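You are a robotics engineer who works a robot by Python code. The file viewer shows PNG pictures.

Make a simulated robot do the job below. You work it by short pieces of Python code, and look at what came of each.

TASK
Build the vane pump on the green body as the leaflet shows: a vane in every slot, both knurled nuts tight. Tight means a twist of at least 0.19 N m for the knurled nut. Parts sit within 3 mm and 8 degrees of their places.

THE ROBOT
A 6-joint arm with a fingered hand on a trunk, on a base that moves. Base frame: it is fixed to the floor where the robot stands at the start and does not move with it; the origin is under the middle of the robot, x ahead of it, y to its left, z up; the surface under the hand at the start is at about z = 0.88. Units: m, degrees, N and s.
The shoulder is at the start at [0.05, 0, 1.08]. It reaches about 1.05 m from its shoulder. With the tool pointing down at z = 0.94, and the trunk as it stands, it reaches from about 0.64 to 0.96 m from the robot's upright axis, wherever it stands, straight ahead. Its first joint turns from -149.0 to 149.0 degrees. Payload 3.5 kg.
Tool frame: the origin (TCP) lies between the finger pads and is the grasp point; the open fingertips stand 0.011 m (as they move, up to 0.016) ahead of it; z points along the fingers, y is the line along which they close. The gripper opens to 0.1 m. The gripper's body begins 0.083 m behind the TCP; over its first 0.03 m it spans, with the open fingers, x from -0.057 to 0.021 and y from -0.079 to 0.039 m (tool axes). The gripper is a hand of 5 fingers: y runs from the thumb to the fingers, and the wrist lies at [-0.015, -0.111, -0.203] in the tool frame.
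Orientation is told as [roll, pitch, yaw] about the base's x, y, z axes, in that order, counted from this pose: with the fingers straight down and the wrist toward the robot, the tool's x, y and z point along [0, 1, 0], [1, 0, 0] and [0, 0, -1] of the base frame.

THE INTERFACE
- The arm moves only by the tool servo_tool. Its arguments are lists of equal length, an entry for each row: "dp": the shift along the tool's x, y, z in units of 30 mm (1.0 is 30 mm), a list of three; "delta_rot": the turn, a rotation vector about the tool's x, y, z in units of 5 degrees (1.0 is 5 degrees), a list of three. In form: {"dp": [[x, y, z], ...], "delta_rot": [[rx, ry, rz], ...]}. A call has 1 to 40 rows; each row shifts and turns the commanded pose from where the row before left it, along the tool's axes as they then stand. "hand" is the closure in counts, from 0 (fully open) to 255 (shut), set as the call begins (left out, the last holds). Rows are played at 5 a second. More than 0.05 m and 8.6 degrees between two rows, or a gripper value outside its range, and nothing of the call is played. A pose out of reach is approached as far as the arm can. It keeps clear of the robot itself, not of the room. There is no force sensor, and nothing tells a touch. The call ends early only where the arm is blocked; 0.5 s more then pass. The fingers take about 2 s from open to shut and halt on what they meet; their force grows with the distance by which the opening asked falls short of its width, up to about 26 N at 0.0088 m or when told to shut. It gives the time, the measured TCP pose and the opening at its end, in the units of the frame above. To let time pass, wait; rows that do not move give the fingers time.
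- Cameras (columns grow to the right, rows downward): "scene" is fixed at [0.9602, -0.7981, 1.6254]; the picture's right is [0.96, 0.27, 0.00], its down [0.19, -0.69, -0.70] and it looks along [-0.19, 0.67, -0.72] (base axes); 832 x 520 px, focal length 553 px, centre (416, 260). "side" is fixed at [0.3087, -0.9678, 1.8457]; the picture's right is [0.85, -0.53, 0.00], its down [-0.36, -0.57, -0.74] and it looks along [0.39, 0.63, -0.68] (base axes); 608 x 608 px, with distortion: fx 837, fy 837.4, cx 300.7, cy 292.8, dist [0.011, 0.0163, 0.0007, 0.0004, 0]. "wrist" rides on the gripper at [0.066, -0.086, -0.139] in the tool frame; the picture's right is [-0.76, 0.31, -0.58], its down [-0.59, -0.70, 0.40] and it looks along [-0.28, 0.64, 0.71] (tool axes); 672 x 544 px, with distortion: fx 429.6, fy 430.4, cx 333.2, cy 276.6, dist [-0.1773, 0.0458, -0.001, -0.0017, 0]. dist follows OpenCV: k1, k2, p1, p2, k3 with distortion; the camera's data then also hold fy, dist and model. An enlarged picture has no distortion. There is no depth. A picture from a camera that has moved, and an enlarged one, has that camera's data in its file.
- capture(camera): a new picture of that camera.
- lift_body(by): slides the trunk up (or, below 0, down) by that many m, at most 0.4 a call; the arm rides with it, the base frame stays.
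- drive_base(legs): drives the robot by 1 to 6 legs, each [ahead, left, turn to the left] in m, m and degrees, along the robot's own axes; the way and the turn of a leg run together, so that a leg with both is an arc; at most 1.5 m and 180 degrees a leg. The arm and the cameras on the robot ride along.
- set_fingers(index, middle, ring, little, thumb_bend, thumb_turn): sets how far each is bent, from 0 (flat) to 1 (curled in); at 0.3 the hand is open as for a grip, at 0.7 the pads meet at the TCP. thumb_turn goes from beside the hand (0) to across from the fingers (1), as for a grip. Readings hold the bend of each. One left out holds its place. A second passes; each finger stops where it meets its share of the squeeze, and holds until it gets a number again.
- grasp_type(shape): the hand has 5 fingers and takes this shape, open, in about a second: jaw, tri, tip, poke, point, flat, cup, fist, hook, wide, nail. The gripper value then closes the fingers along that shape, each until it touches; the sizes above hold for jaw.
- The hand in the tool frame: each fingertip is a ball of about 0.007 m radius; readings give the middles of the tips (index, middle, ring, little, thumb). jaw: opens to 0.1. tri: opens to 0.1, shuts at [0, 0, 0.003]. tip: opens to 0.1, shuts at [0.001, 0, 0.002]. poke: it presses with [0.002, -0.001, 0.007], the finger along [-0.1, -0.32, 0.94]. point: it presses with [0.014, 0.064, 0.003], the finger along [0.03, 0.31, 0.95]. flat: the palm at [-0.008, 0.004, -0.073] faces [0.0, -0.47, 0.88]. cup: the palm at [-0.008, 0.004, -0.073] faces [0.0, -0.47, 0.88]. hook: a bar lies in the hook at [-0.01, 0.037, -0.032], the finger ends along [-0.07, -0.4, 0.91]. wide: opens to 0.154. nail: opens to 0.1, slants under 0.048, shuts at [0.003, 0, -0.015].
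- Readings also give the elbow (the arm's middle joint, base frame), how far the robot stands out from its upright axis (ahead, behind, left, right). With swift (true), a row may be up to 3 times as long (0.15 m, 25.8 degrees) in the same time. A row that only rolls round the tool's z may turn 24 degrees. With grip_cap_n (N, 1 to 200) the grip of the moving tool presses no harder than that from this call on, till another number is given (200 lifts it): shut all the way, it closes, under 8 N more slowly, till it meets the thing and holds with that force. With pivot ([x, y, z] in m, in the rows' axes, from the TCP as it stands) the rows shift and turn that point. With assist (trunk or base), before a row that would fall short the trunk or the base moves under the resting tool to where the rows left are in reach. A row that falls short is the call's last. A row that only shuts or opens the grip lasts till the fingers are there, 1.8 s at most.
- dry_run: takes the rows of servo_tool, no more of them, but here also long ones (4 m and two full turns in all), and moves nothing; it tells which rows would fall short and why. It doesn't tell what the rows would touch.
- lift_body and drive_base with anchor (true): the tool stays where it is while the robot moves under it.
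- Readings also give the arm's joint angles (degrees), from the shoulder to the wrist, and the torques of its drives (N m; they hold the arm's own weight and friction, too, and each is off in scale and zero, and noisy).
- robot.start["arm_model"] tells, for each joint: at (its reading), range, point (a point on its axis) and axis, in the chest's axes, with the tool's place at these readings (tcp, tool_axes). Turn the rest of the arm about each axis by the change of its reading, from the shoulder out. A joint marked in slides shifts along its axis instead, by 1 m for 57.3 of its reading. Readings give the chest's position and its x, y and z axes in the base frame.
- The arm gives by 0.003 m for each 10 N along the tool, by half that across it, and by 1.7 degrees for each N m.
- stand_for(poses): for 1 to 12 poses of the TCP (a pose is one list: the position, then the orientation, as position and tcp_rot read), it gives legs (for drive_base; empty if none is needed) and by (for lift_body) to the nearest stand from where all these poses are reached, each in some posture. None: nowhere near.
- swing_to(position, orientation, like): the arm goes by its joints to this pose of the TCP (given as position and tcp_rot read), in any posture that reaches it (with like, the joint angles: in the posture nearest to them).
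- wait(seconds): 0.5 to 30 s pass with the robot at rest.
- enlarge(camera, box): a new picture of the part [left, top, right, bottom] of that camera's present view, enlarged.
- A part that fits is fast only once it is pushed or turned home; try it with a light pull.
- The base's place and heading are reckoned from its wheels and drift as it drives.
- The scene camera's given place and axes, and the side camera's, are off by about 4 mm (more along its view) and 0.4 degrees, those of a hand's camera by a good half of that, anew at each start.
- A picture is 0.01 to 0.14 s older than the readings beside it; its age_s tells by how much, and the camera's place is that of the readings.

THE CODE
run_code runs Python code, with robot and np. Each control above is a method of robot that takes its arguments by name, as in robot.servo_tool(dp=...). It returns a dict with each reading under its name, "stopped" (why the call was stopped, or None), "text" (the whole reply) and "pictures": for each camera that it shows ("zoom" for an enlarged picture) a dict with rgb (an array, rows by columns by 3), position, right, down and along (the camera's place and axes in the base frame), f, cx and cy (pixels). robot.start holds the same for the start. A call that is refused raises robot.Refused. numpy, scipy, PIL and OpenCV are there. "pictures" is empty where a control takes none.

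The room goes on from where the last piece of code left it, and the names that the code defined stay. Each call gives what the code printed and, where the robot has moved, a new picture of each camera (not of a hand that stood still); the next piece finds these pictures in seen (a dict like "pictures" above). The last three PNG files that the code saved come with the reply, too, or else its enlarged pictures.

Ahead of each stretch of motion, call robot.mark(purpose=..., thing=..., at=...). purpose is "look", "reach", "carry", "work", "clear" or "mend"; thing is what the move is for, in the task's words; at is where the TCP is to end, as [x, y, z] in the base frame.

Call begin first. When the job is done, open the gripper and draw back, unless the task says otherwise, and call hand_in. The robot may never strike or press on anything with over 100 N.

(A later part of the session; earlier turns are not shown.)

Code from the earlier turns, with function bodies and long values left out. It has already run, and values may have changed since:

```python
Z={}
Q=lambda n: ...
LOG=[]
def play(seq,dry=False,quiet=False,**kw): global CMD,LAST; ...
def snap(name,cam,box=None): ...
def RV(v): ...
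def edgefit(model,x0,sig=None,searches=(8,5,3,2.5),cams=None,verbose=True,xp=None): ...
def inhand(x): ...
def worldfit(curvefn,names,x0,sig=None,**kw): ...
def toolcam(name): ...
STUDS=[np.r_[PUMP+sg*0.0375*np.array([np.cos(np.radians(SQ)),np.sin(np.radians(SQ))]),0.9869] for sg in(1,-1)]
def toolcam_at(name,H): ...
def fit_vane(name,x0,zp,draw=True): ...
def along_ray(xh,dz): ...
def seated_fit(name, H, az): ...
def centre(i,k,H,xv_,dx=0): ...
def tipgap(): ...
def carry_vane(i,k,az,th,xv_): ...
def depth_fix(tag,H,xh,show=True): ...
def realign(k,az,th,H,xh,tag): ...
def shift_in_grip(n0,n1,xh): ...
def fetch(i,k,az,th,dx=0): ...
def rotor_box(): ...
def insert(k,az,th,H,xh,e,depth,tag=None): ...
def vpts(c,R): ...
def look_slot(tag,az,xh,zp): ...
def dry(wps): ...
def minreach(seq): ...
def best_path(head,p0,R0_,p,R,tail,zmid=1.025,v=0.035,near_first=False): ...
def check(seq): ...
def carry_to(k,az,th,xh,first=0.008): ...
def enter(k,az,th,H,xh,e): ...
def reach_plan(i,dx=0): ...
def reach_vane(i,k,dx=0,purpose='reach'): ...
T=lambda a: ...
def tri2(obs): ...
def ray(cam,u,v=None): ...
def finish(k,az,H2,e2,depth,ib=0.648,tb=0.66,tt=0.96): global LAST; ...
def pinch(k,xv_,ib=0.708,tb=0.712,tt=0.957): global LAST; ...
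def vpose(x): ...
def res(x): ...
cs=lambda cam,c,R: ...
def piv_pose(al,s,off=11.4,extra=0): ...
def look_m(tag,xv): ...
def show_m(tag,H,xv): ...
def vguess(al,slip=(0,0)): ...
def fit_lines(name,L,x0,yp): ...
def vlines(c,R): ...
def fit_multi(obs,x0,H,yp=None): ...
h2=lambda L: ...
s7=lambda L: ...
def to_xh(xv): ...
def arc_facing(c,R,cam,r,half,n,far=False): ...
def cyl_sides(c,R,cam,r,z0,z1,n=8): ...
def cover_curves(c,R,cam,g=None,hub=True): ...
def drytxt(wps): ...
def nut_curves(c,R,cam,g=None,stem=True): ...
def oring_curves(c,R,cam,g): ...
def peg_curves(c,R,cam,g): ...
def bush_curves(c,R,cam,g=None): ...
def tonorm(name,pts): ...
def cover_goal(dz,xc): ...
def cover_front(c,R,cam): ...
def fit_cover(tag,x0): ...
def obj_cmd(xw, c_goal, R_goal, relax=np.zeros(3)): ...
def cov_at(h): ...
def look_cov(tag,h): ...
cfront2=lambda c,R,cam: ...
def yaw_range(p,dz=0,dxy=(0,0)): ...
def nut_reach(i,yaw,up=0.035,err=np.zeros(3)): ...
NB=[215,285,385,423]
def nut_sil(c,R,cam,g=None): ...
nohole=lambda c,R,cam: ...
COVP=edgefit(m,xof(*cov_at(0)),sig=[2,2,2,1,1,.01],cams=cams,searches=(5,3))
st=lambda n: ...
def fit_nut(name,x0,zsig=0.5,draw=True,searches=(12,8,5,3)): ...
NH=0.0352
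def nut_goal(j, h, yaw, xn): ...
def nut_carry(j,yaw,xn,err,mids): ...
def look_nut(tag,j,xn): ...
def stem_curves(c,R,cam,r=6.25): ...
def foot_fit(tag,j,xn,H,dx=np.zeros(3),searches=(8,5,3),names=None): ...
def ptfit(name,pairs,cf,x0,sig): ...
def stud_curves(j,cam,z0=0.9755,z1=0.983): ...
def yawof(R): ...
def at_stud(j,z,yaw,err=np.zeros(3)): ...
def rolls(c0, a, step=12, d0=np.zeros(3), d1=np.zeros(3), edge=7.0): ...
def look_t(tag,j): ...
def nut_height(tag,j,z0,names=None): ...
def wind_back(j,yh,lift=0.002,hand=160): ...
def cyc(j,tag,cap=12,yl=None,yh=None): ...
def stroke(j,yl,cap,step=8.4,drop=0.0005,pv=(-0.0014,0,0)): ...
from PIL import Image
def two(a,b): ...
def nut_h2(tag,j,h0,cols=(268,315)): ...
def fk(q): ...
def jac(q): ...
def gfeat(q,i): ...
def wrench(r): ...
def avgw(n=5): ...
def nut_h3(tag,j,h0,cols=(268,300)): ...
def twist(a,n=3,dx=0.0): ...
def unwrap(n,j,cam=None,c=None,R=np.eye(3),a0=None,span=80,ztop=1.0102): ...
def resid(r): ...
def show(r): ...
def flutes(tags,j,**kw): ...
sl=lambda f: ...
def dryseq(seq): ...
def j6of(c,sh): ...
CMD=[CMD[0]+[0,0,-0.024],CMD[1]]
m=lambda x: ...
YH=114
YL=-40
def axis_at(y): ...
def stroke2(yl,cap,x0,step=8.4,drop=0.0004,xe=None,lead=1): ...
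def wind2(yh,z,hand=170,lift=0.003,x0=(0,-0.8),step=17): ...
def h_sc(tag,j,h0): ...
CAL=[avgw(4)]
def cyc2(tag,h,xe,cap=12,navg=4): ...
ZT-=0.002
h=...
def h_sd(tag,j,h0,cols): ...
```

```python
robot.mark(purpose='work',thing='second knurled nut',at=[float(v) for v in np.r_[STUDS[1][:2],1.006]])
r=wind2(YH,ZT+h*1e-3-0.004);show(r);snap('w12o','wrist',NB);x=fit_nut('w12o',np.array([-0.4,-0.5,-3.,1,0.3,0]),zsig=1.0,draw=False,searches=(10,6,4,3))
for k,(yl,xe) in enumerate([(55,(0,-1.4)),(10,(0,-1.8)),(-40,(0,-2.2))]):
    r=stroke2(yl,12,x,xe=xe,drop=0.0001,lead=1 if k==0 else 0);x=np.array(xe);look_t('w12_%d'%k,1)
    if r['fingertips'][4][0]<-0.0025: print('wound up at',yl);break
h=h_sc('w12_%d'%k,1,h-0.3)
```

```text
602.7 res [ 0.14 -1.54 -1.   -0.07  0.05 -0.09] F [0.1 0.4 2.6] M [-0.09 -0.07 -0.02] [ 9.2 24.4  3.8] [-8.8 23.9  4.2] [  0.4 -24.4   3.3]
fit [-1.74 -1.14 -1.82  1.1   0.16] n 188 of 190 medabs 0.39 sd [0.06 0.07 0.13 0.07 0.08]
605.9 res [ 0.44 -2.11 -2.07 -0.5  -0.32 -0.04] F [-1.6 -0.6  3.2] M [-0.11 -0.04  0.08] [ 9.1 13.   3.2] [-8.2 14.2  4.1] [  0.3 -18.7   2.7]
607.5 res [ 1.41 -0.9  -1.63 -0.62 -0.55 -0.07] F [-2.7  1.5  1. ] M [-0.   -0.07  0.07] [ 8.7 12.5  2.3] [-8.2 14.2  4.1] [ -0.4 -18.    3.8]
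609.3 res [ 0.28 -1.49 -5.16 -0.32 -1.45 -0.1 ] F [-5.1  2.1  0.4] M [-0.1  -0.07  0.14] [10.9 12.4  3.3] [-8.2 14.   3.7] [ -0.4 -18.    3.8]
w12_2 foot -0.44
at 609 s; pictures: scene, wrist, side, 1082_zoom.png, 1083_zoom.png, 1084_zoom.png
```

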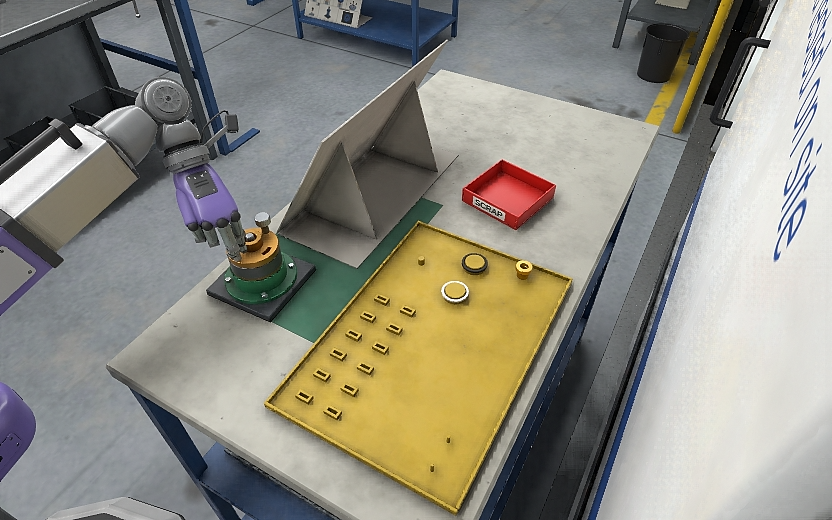

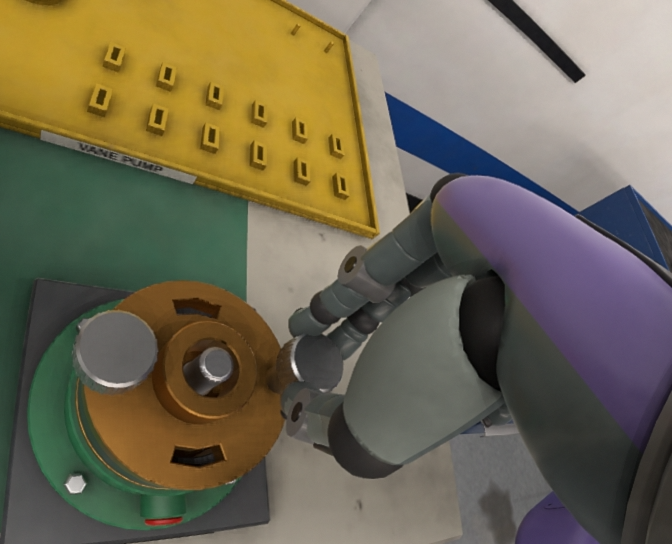

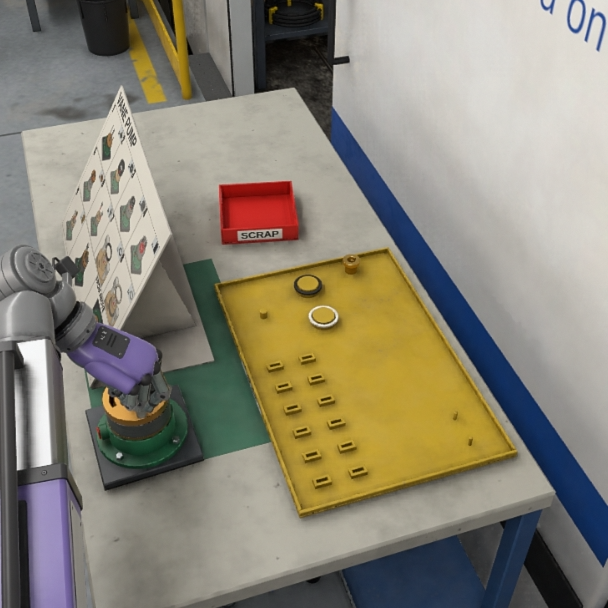

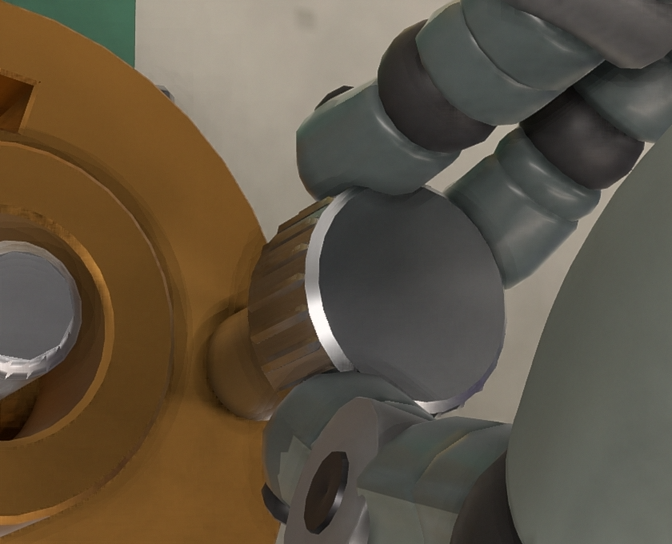

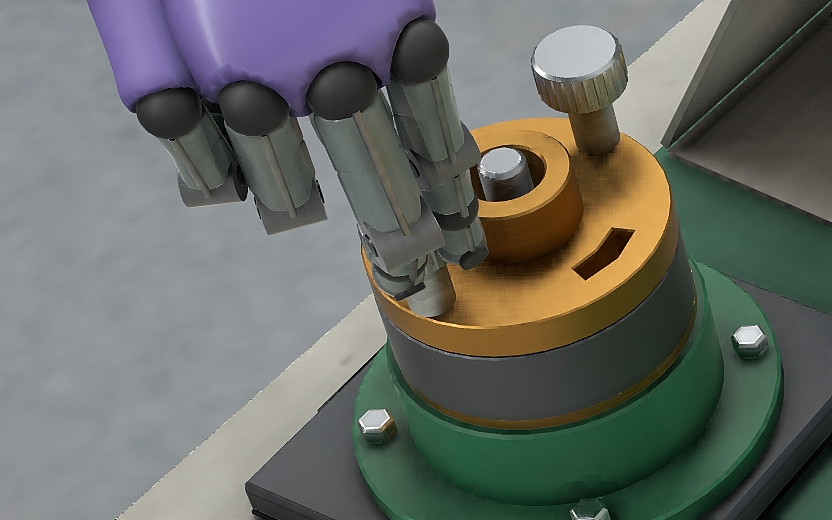

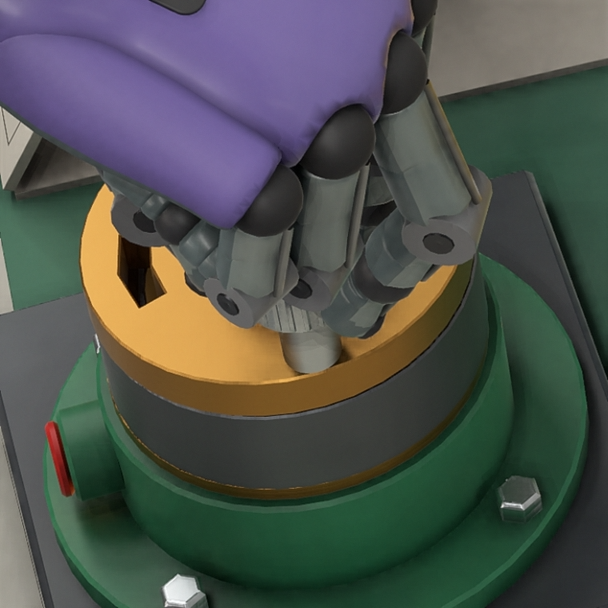

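```python
Image.fromarray(np.hstack([two(Z['w11sc']['rgb'],Z['w12_2sc']['rgb'])[10:480,330:720],two(Z['w11sd']['rgb'],Z['w12_2sd']['rgb'])[100:570,40:520]])).resize((1740,940),Image.BICUBIC).save('d1.png')
for t in['w11','w12_0','w12_1','w12_2']:
    try: x=worldfit(lambda c,R,cam:cover_curves(c,R,cam,hub=True),[t+'sc',t+'sd'],COVP,sig=[1,1,1,1,1,1],searches=(4,3,2.5))
    except Exception as e: print(e)
```

```text
fit [ 505.83 -220.36  975.14    0.13   -0.22   78.29] n 429 of 668 medabs 0.62 sd [0.03 0.07 0.07 0.08 0.1  0.12]
fit [ 506.13 -220.72  975.34   -0.12    0.19   78.67] n 353 of 668 medabs 0.89 sd [0.05 0.08 0.1  0.09 0.14 0.14]
fit [ 506.07 -220.73  975.27   -0.06   -0.48   77.9 ] n 398 of 668 medabs 0.72 sd [0.04 0.07 0.07 0.09 0.12 0.16]
fit [ 505.76 -220.6   975.06    0.17   -0.3    78.4 ] n 437 of 668 medabs 0.68 sd [0.03 0.06 0.07 0.08 0.1  0.13]
at 609 s; pictures: d1.png, ov.png
```

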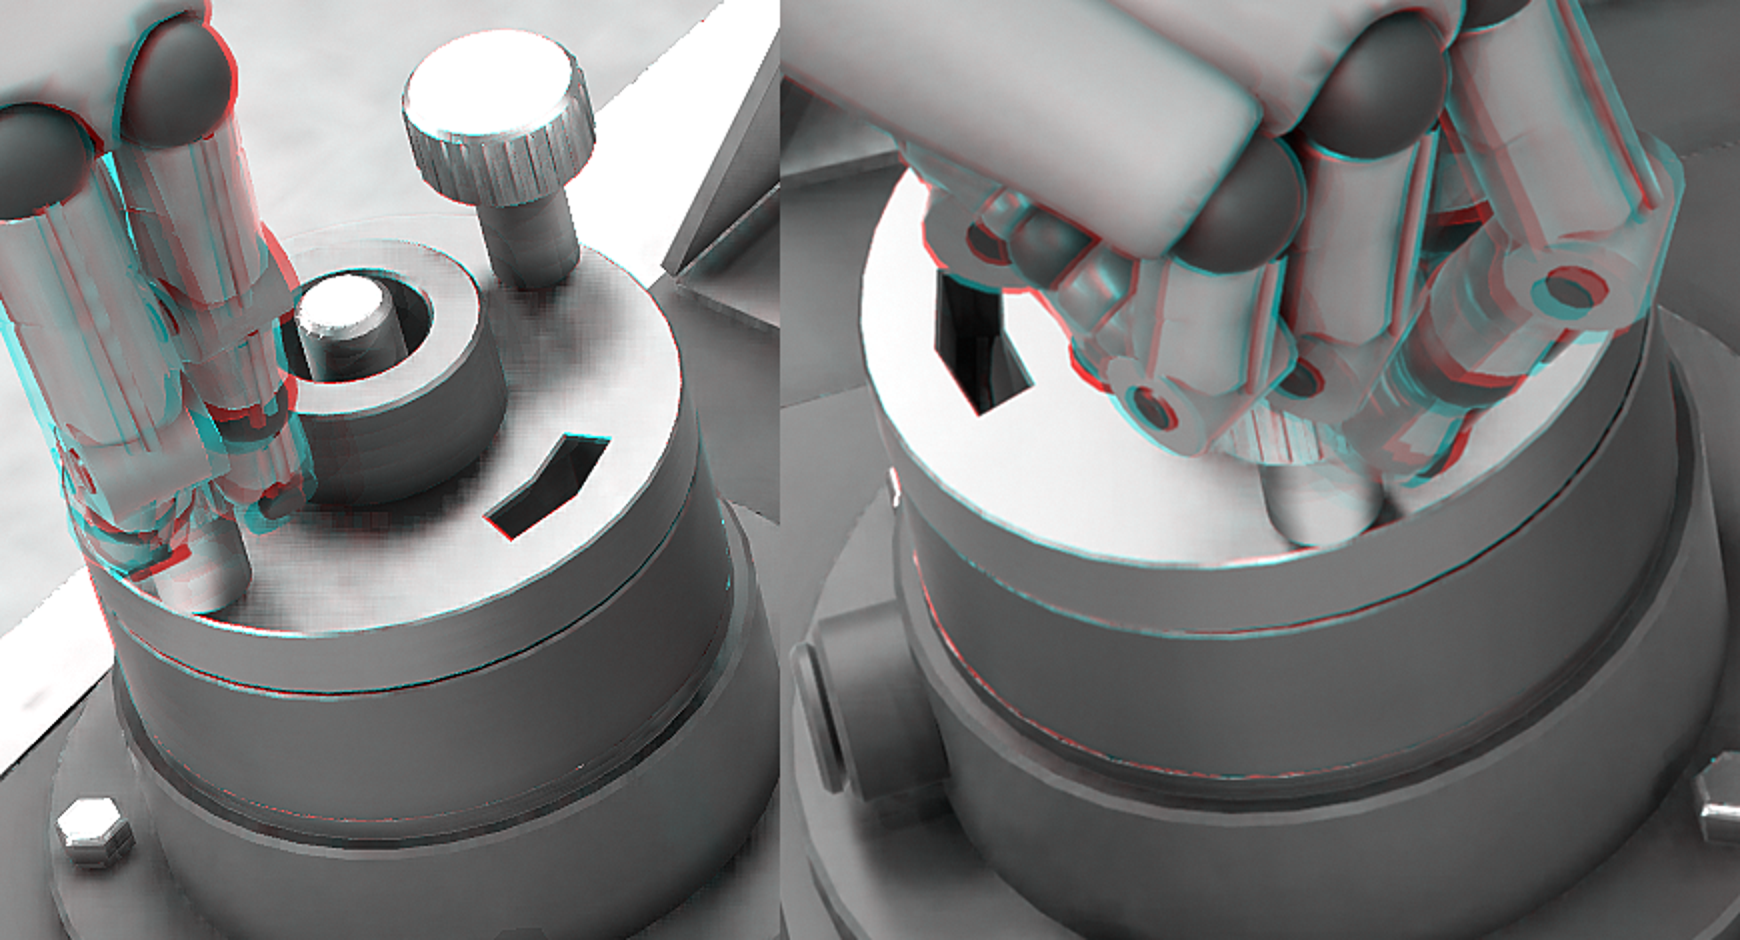

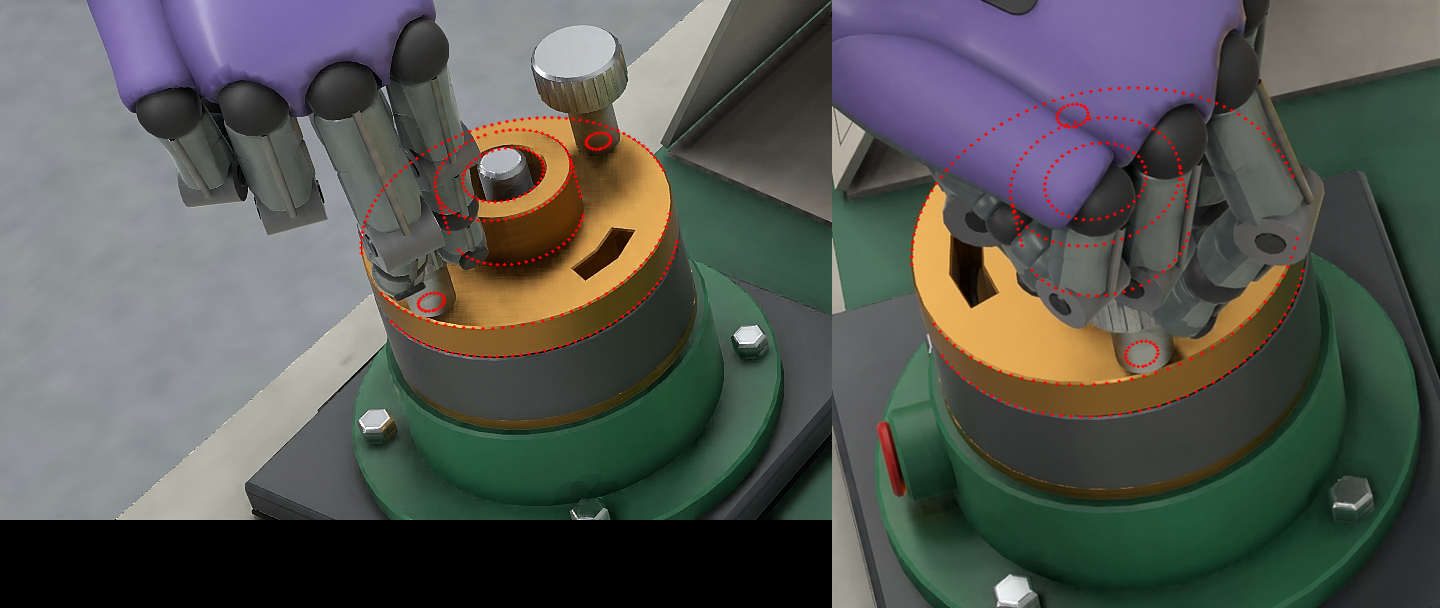

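```python
r=wind2(60,1.0009,x0=(0.5,-0.8));show(r);look_t('x0',1);x=fit_nut('x0',np.array([0.5,-0.8,-3.5,1,0.3,0]),zsig=1.0,searches=(10,6,4,3));rb=avgw(3)
print((LOG[-1][0]+LOG[-1][1]@(x[:3]*1e-3))*1e3,axis_at(60))
```

```text
612.5 res [ 0.21 -1.96 -0.11  0.02  0.11  0.03] F [0.1 1.3 3.1] M [-0.1   0.02  0.03] [ 8.7 24.4  3.9] [-9.2 23.7  3.8] [ -0.2 -24.8   3. ]
fit [ 0.61 -0.47 -1.61  0.94 -0.45] n 184 of 190 medabs 0.33 sd [0.05 0.07 0.13 0.06 0.07]
yaw 58.5 tq [ 0.08 13.77 -1.25  7.19  0.15  0.9   0.03] F [0.1 0.9 3. ] M [-0.09  0.02  0.02]
[ 501.0551 -246.336  1002.5161] [ 0.501  -0.2467]
at 614 s; pictures: scene, wrist, side, ov.png
```

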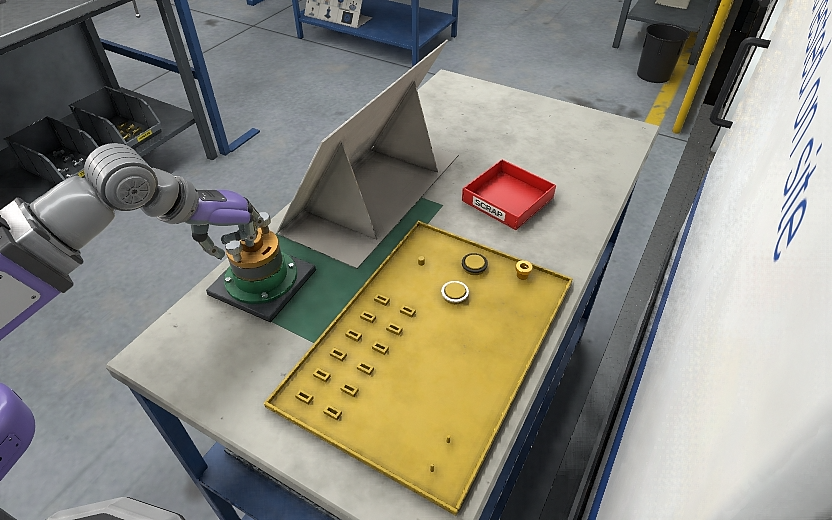

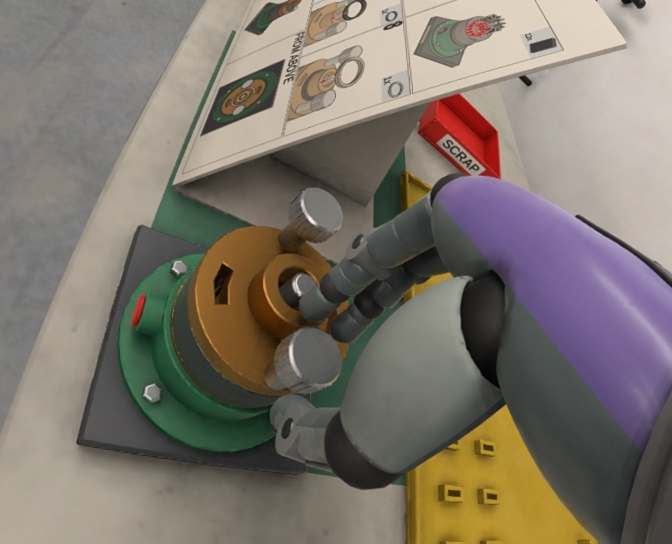

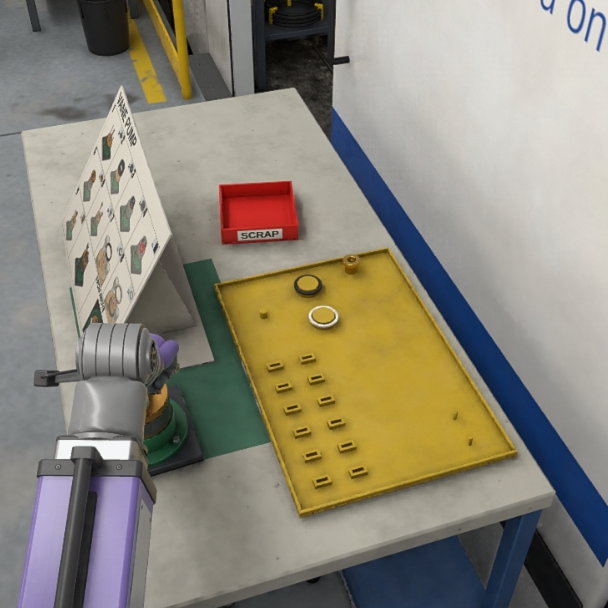

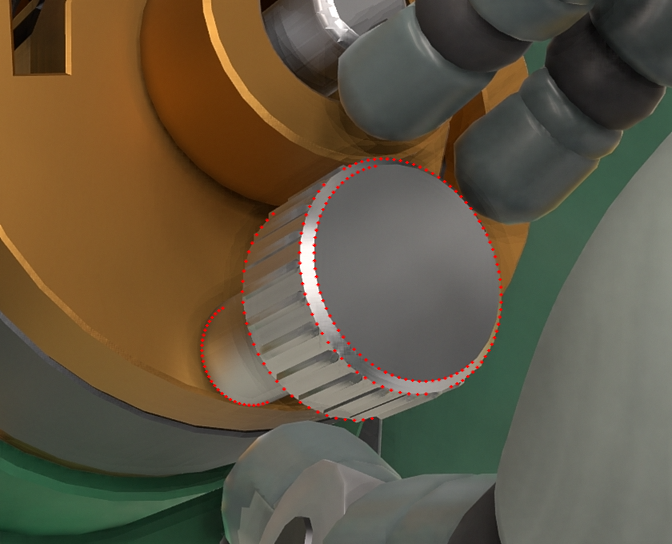

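```python
for c,R,r in LOG[-24:]:
    print(r['time_s'],r['tcp_rot'],round(c[2],4),np.round((np.array(r['position'])-c)*1e3,1),r['chest position'][2],np.round(resid(r)[1],1))
snap('x0w','wrist',[270,260,370,341]);Image.fromarray(Z['x0w']['rgb']).save('d1.png');Image.fromarray(Z['x0sc']['rgb']).save('d2.png')
```

```text
501.8 [0.5, 0.4, -38.2] 1.006 [-1.9  0.9  2.7] 1.0644 -0.5
505.6 [-0.2, -0.7, 113.6] 1.0082 [-1.   0.5  1.6] 1.0645 -1.5
511.0 [0.4, 0.4, -40.7] 1.0078 [-0.8  0.5  2.4] 1.0634 0.8
516.8 [-0.4, -0.8, 113.3] 1.0067 [-1.3 -0.9  3.3] 1.0644 -0.8
522.2 [0.5, 0.4, -40.8] 1.0063 [-1.3  1.7  1.9] 1.0643 -2.8
528.3 [-0.2, -0.7, 113.5] 1.0062 [-0.1  1.1  2.6] 1.0637 -0.4
533.7 [0.4, 0.4, -41.1] 1.0058 [0.  1.1 3.3] 1.0629 0.1
539.6 [0.2, -0.5, 113.3] 1.0059 [-0.2  1.   3.6] 1.0633 -0.3
545.0 [0.2, 0.6, -40.7] 1.0055 [-1.5  2.2  4.8] 1.0632 -1.1
550.9 [-0.2, -0.6, 113.2] 1.0055 [-1.8  1.1  3.8] 1.0633 -1.3
555.9 [0.4, 0.2, -40.7] 1.0051 [-2.3 -0.2  2.8] 1.0639 1.2
562.0 [-0.2, -0.9, 112.9] 1.0051 [-0.9  1.3  5.2] 1.064 -1.4
567.5 [0.5, 0.5, -41.1] 1.0047 [-3.   1.5  3.9] 1.064 0.9
573.2 [0.1, -0.5, 113.0] 1.0047 [-1.   0.2  3.8] 1.064 -1.5
578.8 [0.5, 0.3, -41.5] 1.0043 [-1.   1.   4.5] 1.064 0.3
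584.7 [0.1, -0.5, 113.0] 1.0023 [-1.6  0.7  4.8] 1.064 -1.3
589.8 [0.6, 0.3, -41.2] 1.0019 [-2.   2.3  3.9] 1.064 -0.4
593.7 [-0.1, -0.6, 112.6] 1.0019 [-0.8  0.2  5.4] 1.064 -1.0
598.8 [0.4, 0.4, -41.7] 1.0015 [-1.4  1.6  6.9] 1.0647 0.3
602.7 [0.2, -0.5, 112.7] 1.0015 [-1.8  1.8  5.4] 1.0643 -1.5
605.9 [0.8, -0.5, 53.7] 1.0014 [-1.8  1.1  6.5] 1.0643 -2.1
607.5 [0.8, -0.1, 8.6] 1.0013 [-1.5  2.3  5.9] 1.0633 -0.9
609.3 [0.5, 0.3, -41.3] 1.0012 [-0.7  2.   6.9] 1.0633 -1.5
612.5 [0.4, -0.3, 58.7] 1.0009 [-0.8 -0.3  6.8] 1.0644 -2.0
at 614 s; pictures: d1.png, d2.png
```

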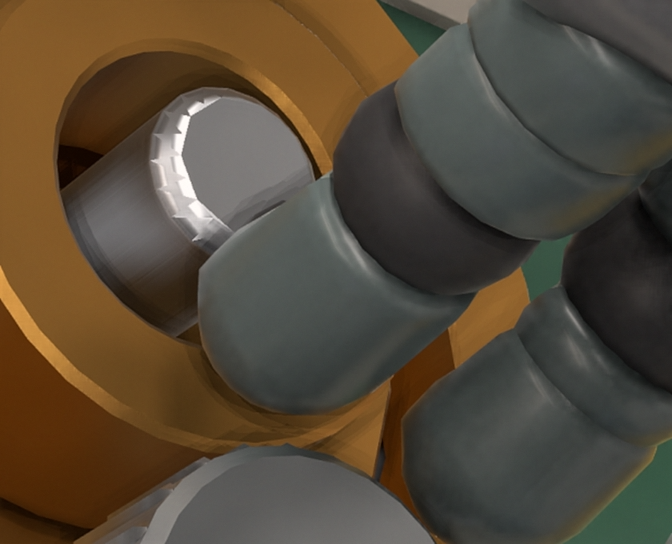

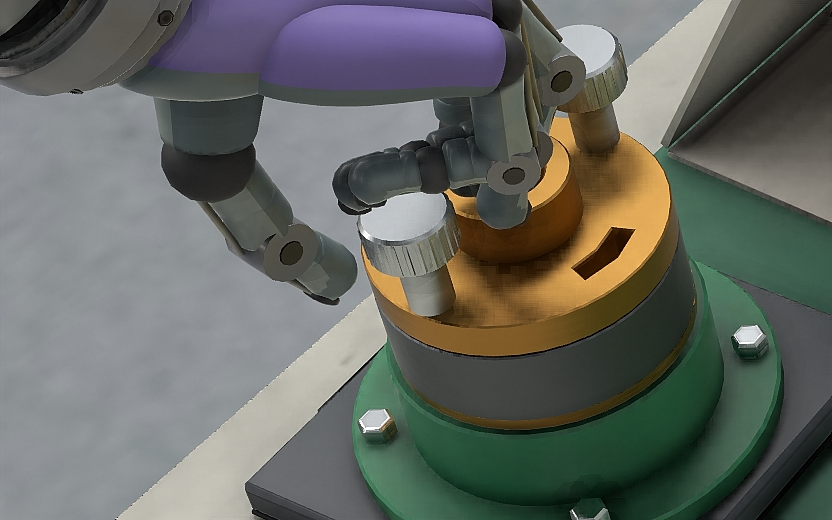

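```python
CMD=[CMD[0]+[0,0,0.005],RV([0,0,-1.1])@CMD[1]]
robot.mark(purpose='work',thing='second knurled nut',at=[float(v) for v in np.r_[STUDS[1][:2],1.006]])
c1=(CMD[0]+CMD[1]@np.array([-0.0006,0,0.0027]),CMD[1])
r=play([c1,c1],hand=180,quiet=True);r=play([c1]*5,hand=255,grip_cap_n=200,quiet=True);show(r)
def state(tag,x,n=3):
    look_t(tag,1);x=fit_nut(tag,x,zsig=0.7,draw=False,searches=(8,5,3));r=avgw(n);f=np.array(r['fingertips'])*1e3;print('   tips',f[0],f[1],f[4]);return x,r
x,r=state('x1',np.array([1.2,-1,-4.2,1,-0.4,0]))
r=twist(20,3,dx=0.0015);show(r);x,r=state('x2',x-[0.7,0,0,0,0,0])
def flutes_w(tags,xs):
    rows=[]
    for t,x in zip(tags,xs):
        c,R=inhand(x);rows.append(unwrap(t,1,cam=toolcam(t),c=c,R=R))
    im=255*(np.clip(np.vstack(rows),0,255)/255)**0.7;Image.fromarray(im.astype(np.uint8)).resize((1920,180*len(tags)),Image.BICUBIC).save('d2.png')
flutes(['x0','x1','x2'],1);Image.fromarray(np.hstack([Z['x1']['rgb'],Z['x2']['rgb']])).save('d2.png')
```

```text
616.8 res [-0.8  -1.5  -0.06  0.37 -0.08  0.01] F [1.6 0.8 2.6] M [-0.02  0.02 -0.05] [10.6 13.9  4.1] [-8.5 12.9  3.7] [ -0.3 -17.2   3.1]
fit [ 0.81 -1.05 -4.89  0.9  -0.44] n 169 of 190 medabs 0.31 sd [0.05 0.07 0.12 0.07 0.07]
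yaw 58.5 tq [-1.02 13.31 -1.28  6.92  0.56  0.85 -0.01] F [1.8 1.  3.6] M [-0.09  0.02 -0.1 ]
   tips [10.6 13.9  4.1] [-8.5 12.9  3.7] [ -0.3 -17.2   3.1]
t 619.3 pos [ 0.5    -0.2442  1.0037] rot [0.4, -0.5, 38.5] err mm [-1.   1.5  0.5] deg [ 0.19 -0.35 -0.12] w 0.0125 stop None
619.3 res [-1.28 -1.76 -1.7   0.45 -0.43  0.09] F [ 1.5 -1.6  2.8] M [-0.03 -0.01  0.1 ] [10.1 11.7  2.8] [-6.7 15.5  5.3] [ -5.4 -15.7   1.4]
fit [ 0.5  -2.73 -6.93 -0.46 -2.65] n 105 of 190 medabs 0.81 sd [0.09 0.12 0.21 0.09 0.12]
yaw 38.7 tq [-2.15 13.72 -1.21  7.95  0.83  0.91  0.31] F [ 4.5 -0.   3.4] M [-0.03  0.04  0.17]
   tips [10.7 14.1  3.7] [-7.9 14.1  3.8] [ -0.8 -16.    2.9]
at 621 s; pictures: scene, wrist, side, d1.png, d2.png
```

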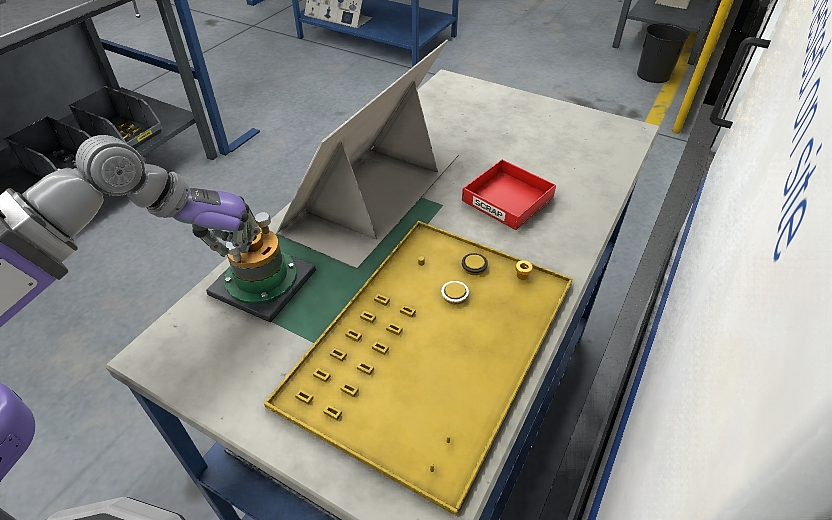

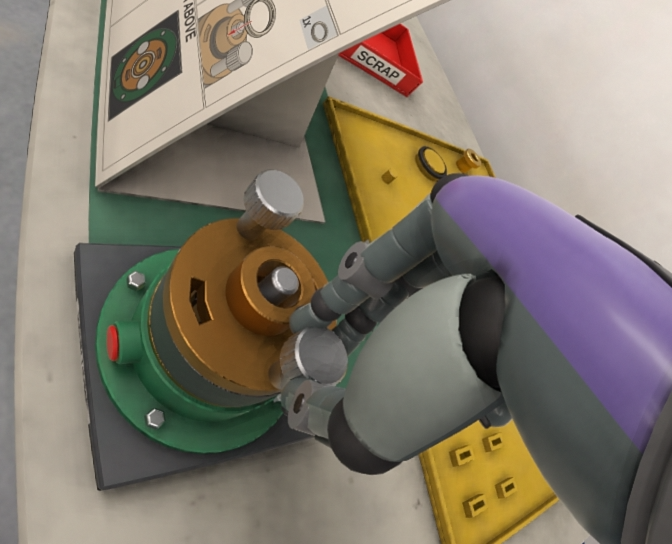

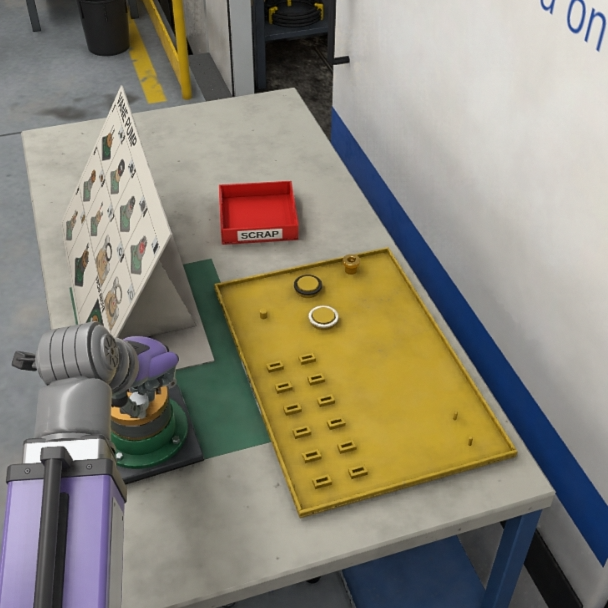

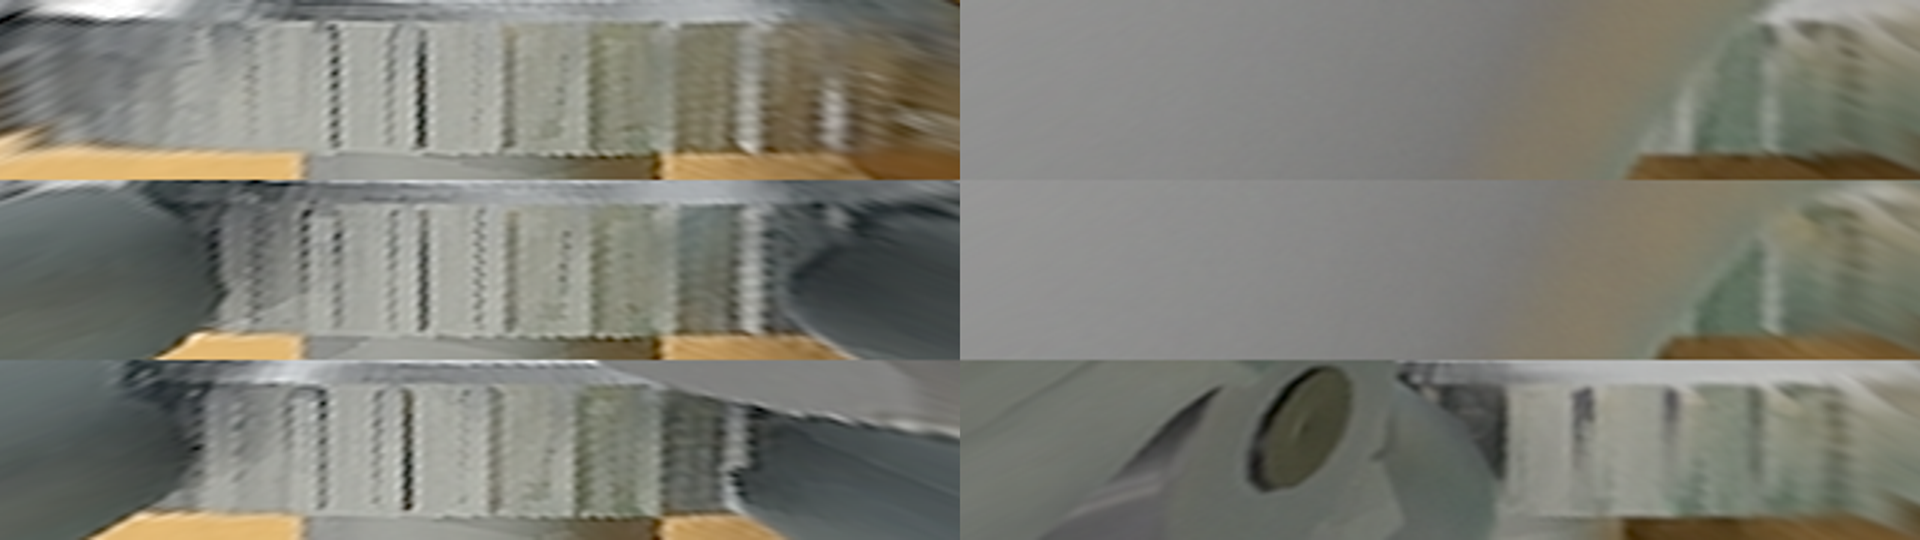

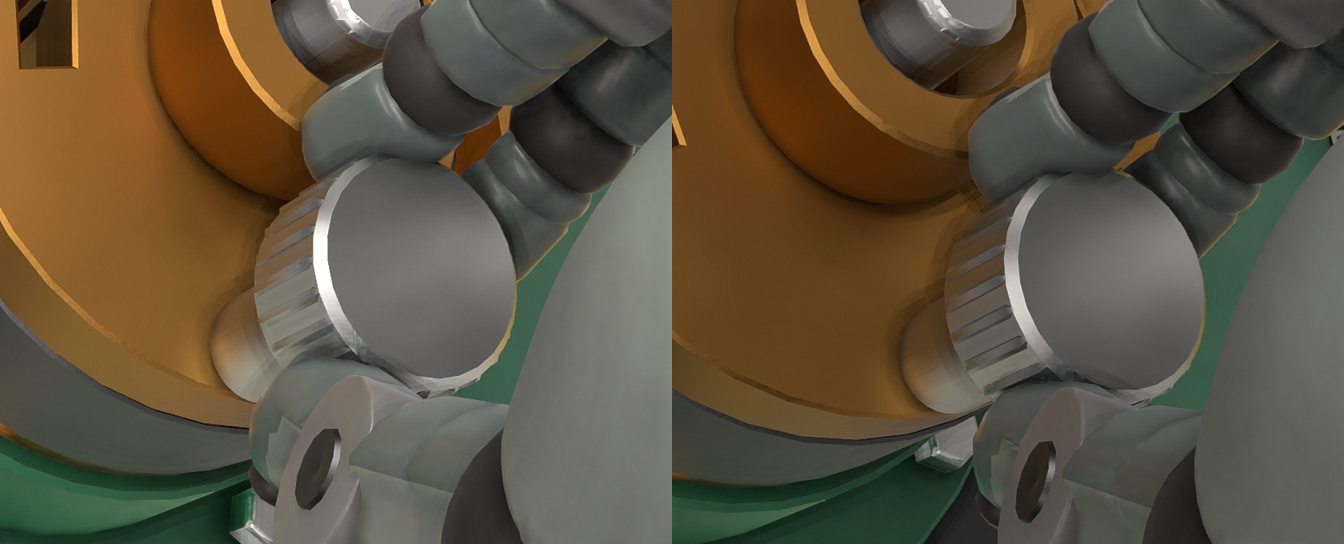

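```python
x,r=state('x3',np.array([0,-1.5,-5.5,1,-0.4,0]),4)
flutes(['x0','x1','x2','x3'],1);Image.fromarray(np.hstack([Z['x2']['rgb'],Z['x3']['rgb']])).save('d2.png')
```

```text
fit [-0.11 -0.63 -4.76  0.91 -0.37] n 161 of 190 medabs 0.36 sd [0.06 0.07 0.13 0.07 0.08]
yaw 38.6 tq [-4.49 13.75 -1.1   9.43  1.59  1.29  0.34] F [8.3 0.1 3.5] M [-0.04  0.02  0.07]
   tips [10.6 14.4  3.9] [-7.9 12.7  3.6] [  1.7 -16.8   3.4]
at 623 s; pictures: scene, wrist, side, d1.png, d2.png
```

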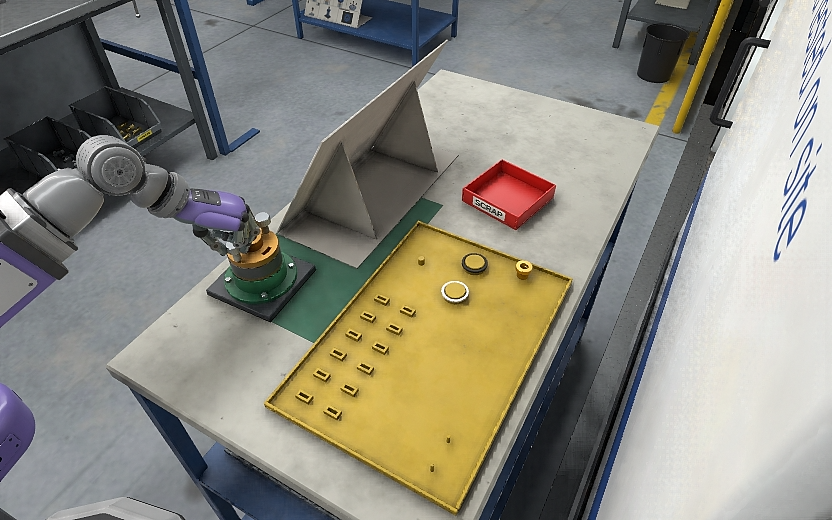

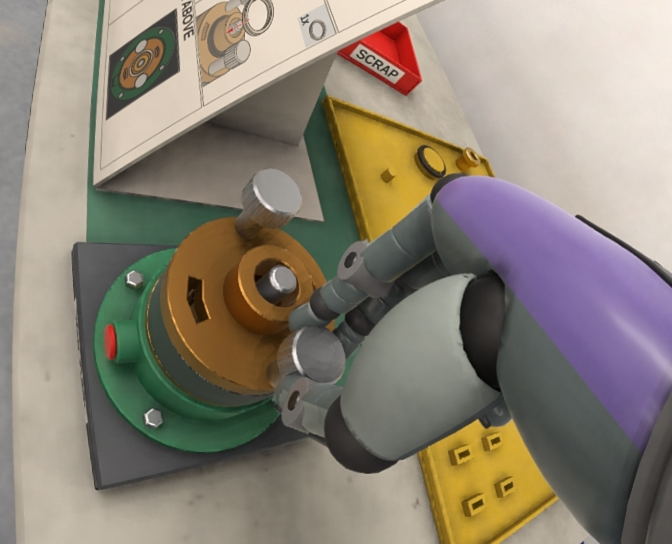

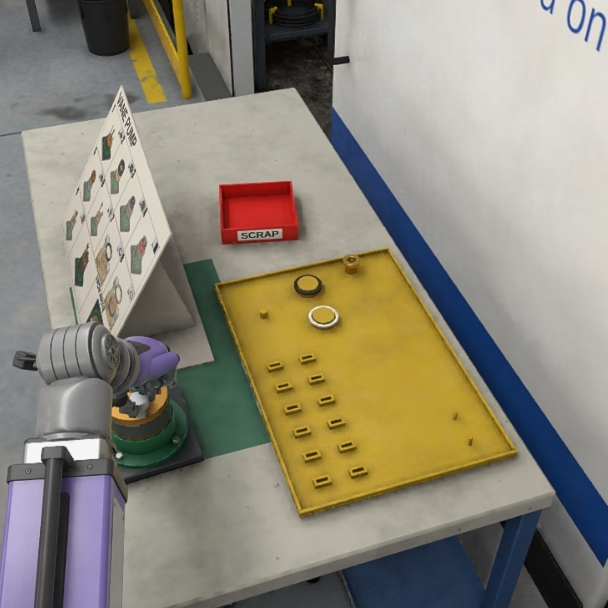

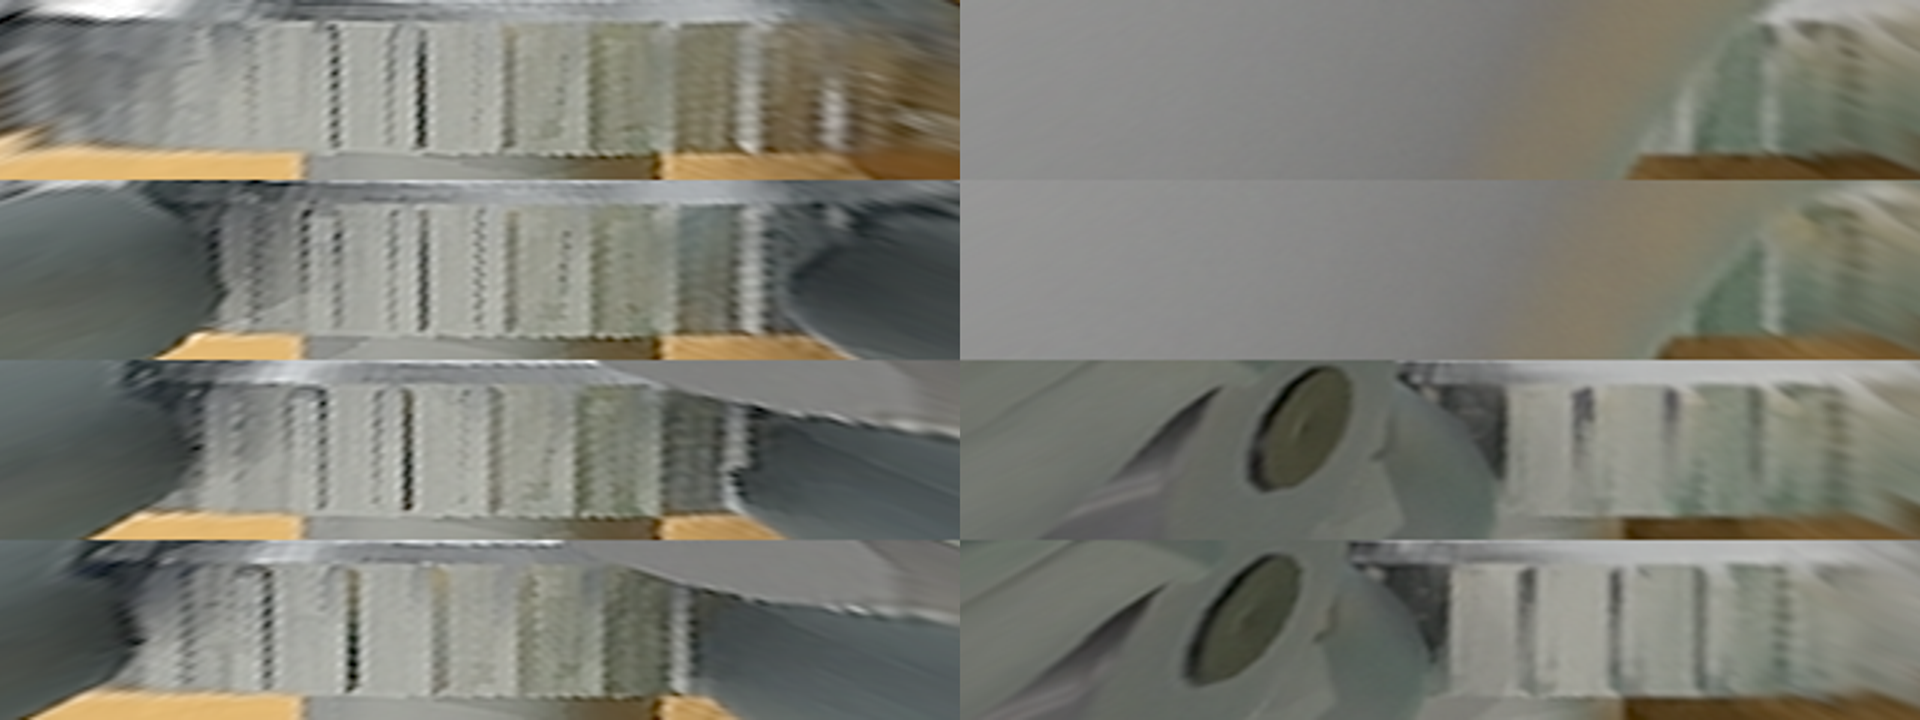

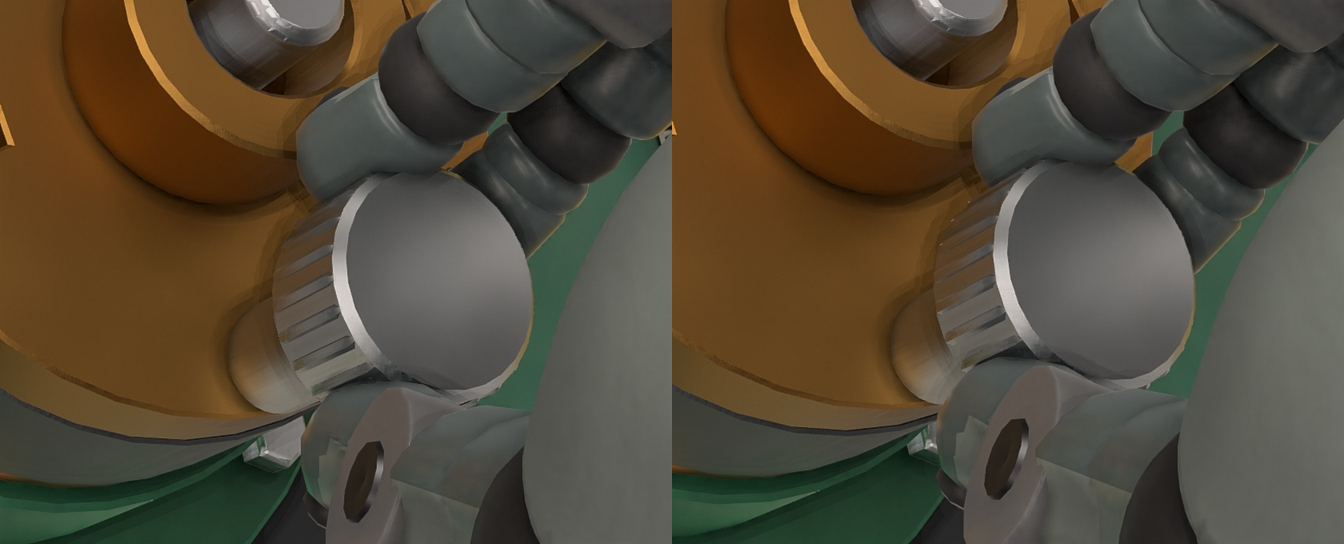

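```python
r=twist(22,3,dx=0.0005);show(r);x,r=state('x4',x,4);look_t('x4b',1)
flutes(['x2','x3','x4','x4b'],1);Image.fromarray(np.hstack([Z['x4']['rgb'],Z['x4b']['rgb']])).save('d2.png')
```

```text
t 623.9 pos [ 0.4993 -0.2467  1.0037] rot [0.4, 0.1, 16.9] err mm [-1.4 -1.4  0.5] deg [-0.08  0.    0.28] w 0.0116 stop None
623.9 res [-2.96  0.66  4.32  1.38  1.06  0.27] F [ 7.  -1.3 -0.2] M [0.03 0.05 0.02] [11.  13.6  2.6] [-7.6 13.7  3.9] [ -2.5 -16.2   3.1]
fit [ 0.3  -0.5  -4.28  0.55 -0.72] n 161 of 190 medabs 0.34 sd [0.06 0.08 0.13 0.07 0.08]
yaw 16.9 tq [-3.38 16.1  -1.05 10.36  0.56  1.44  0.41] F [ 6.1 -1.8 -0.3] M [-0.04  0.01  0.23]
   tips [ 7.9 15.2  4.3] [-9.6 12.   3.9] [  2.  -17.2   2.8]
at 626 s; pictures: scene, wrist, side, d1.png, d2.png
```

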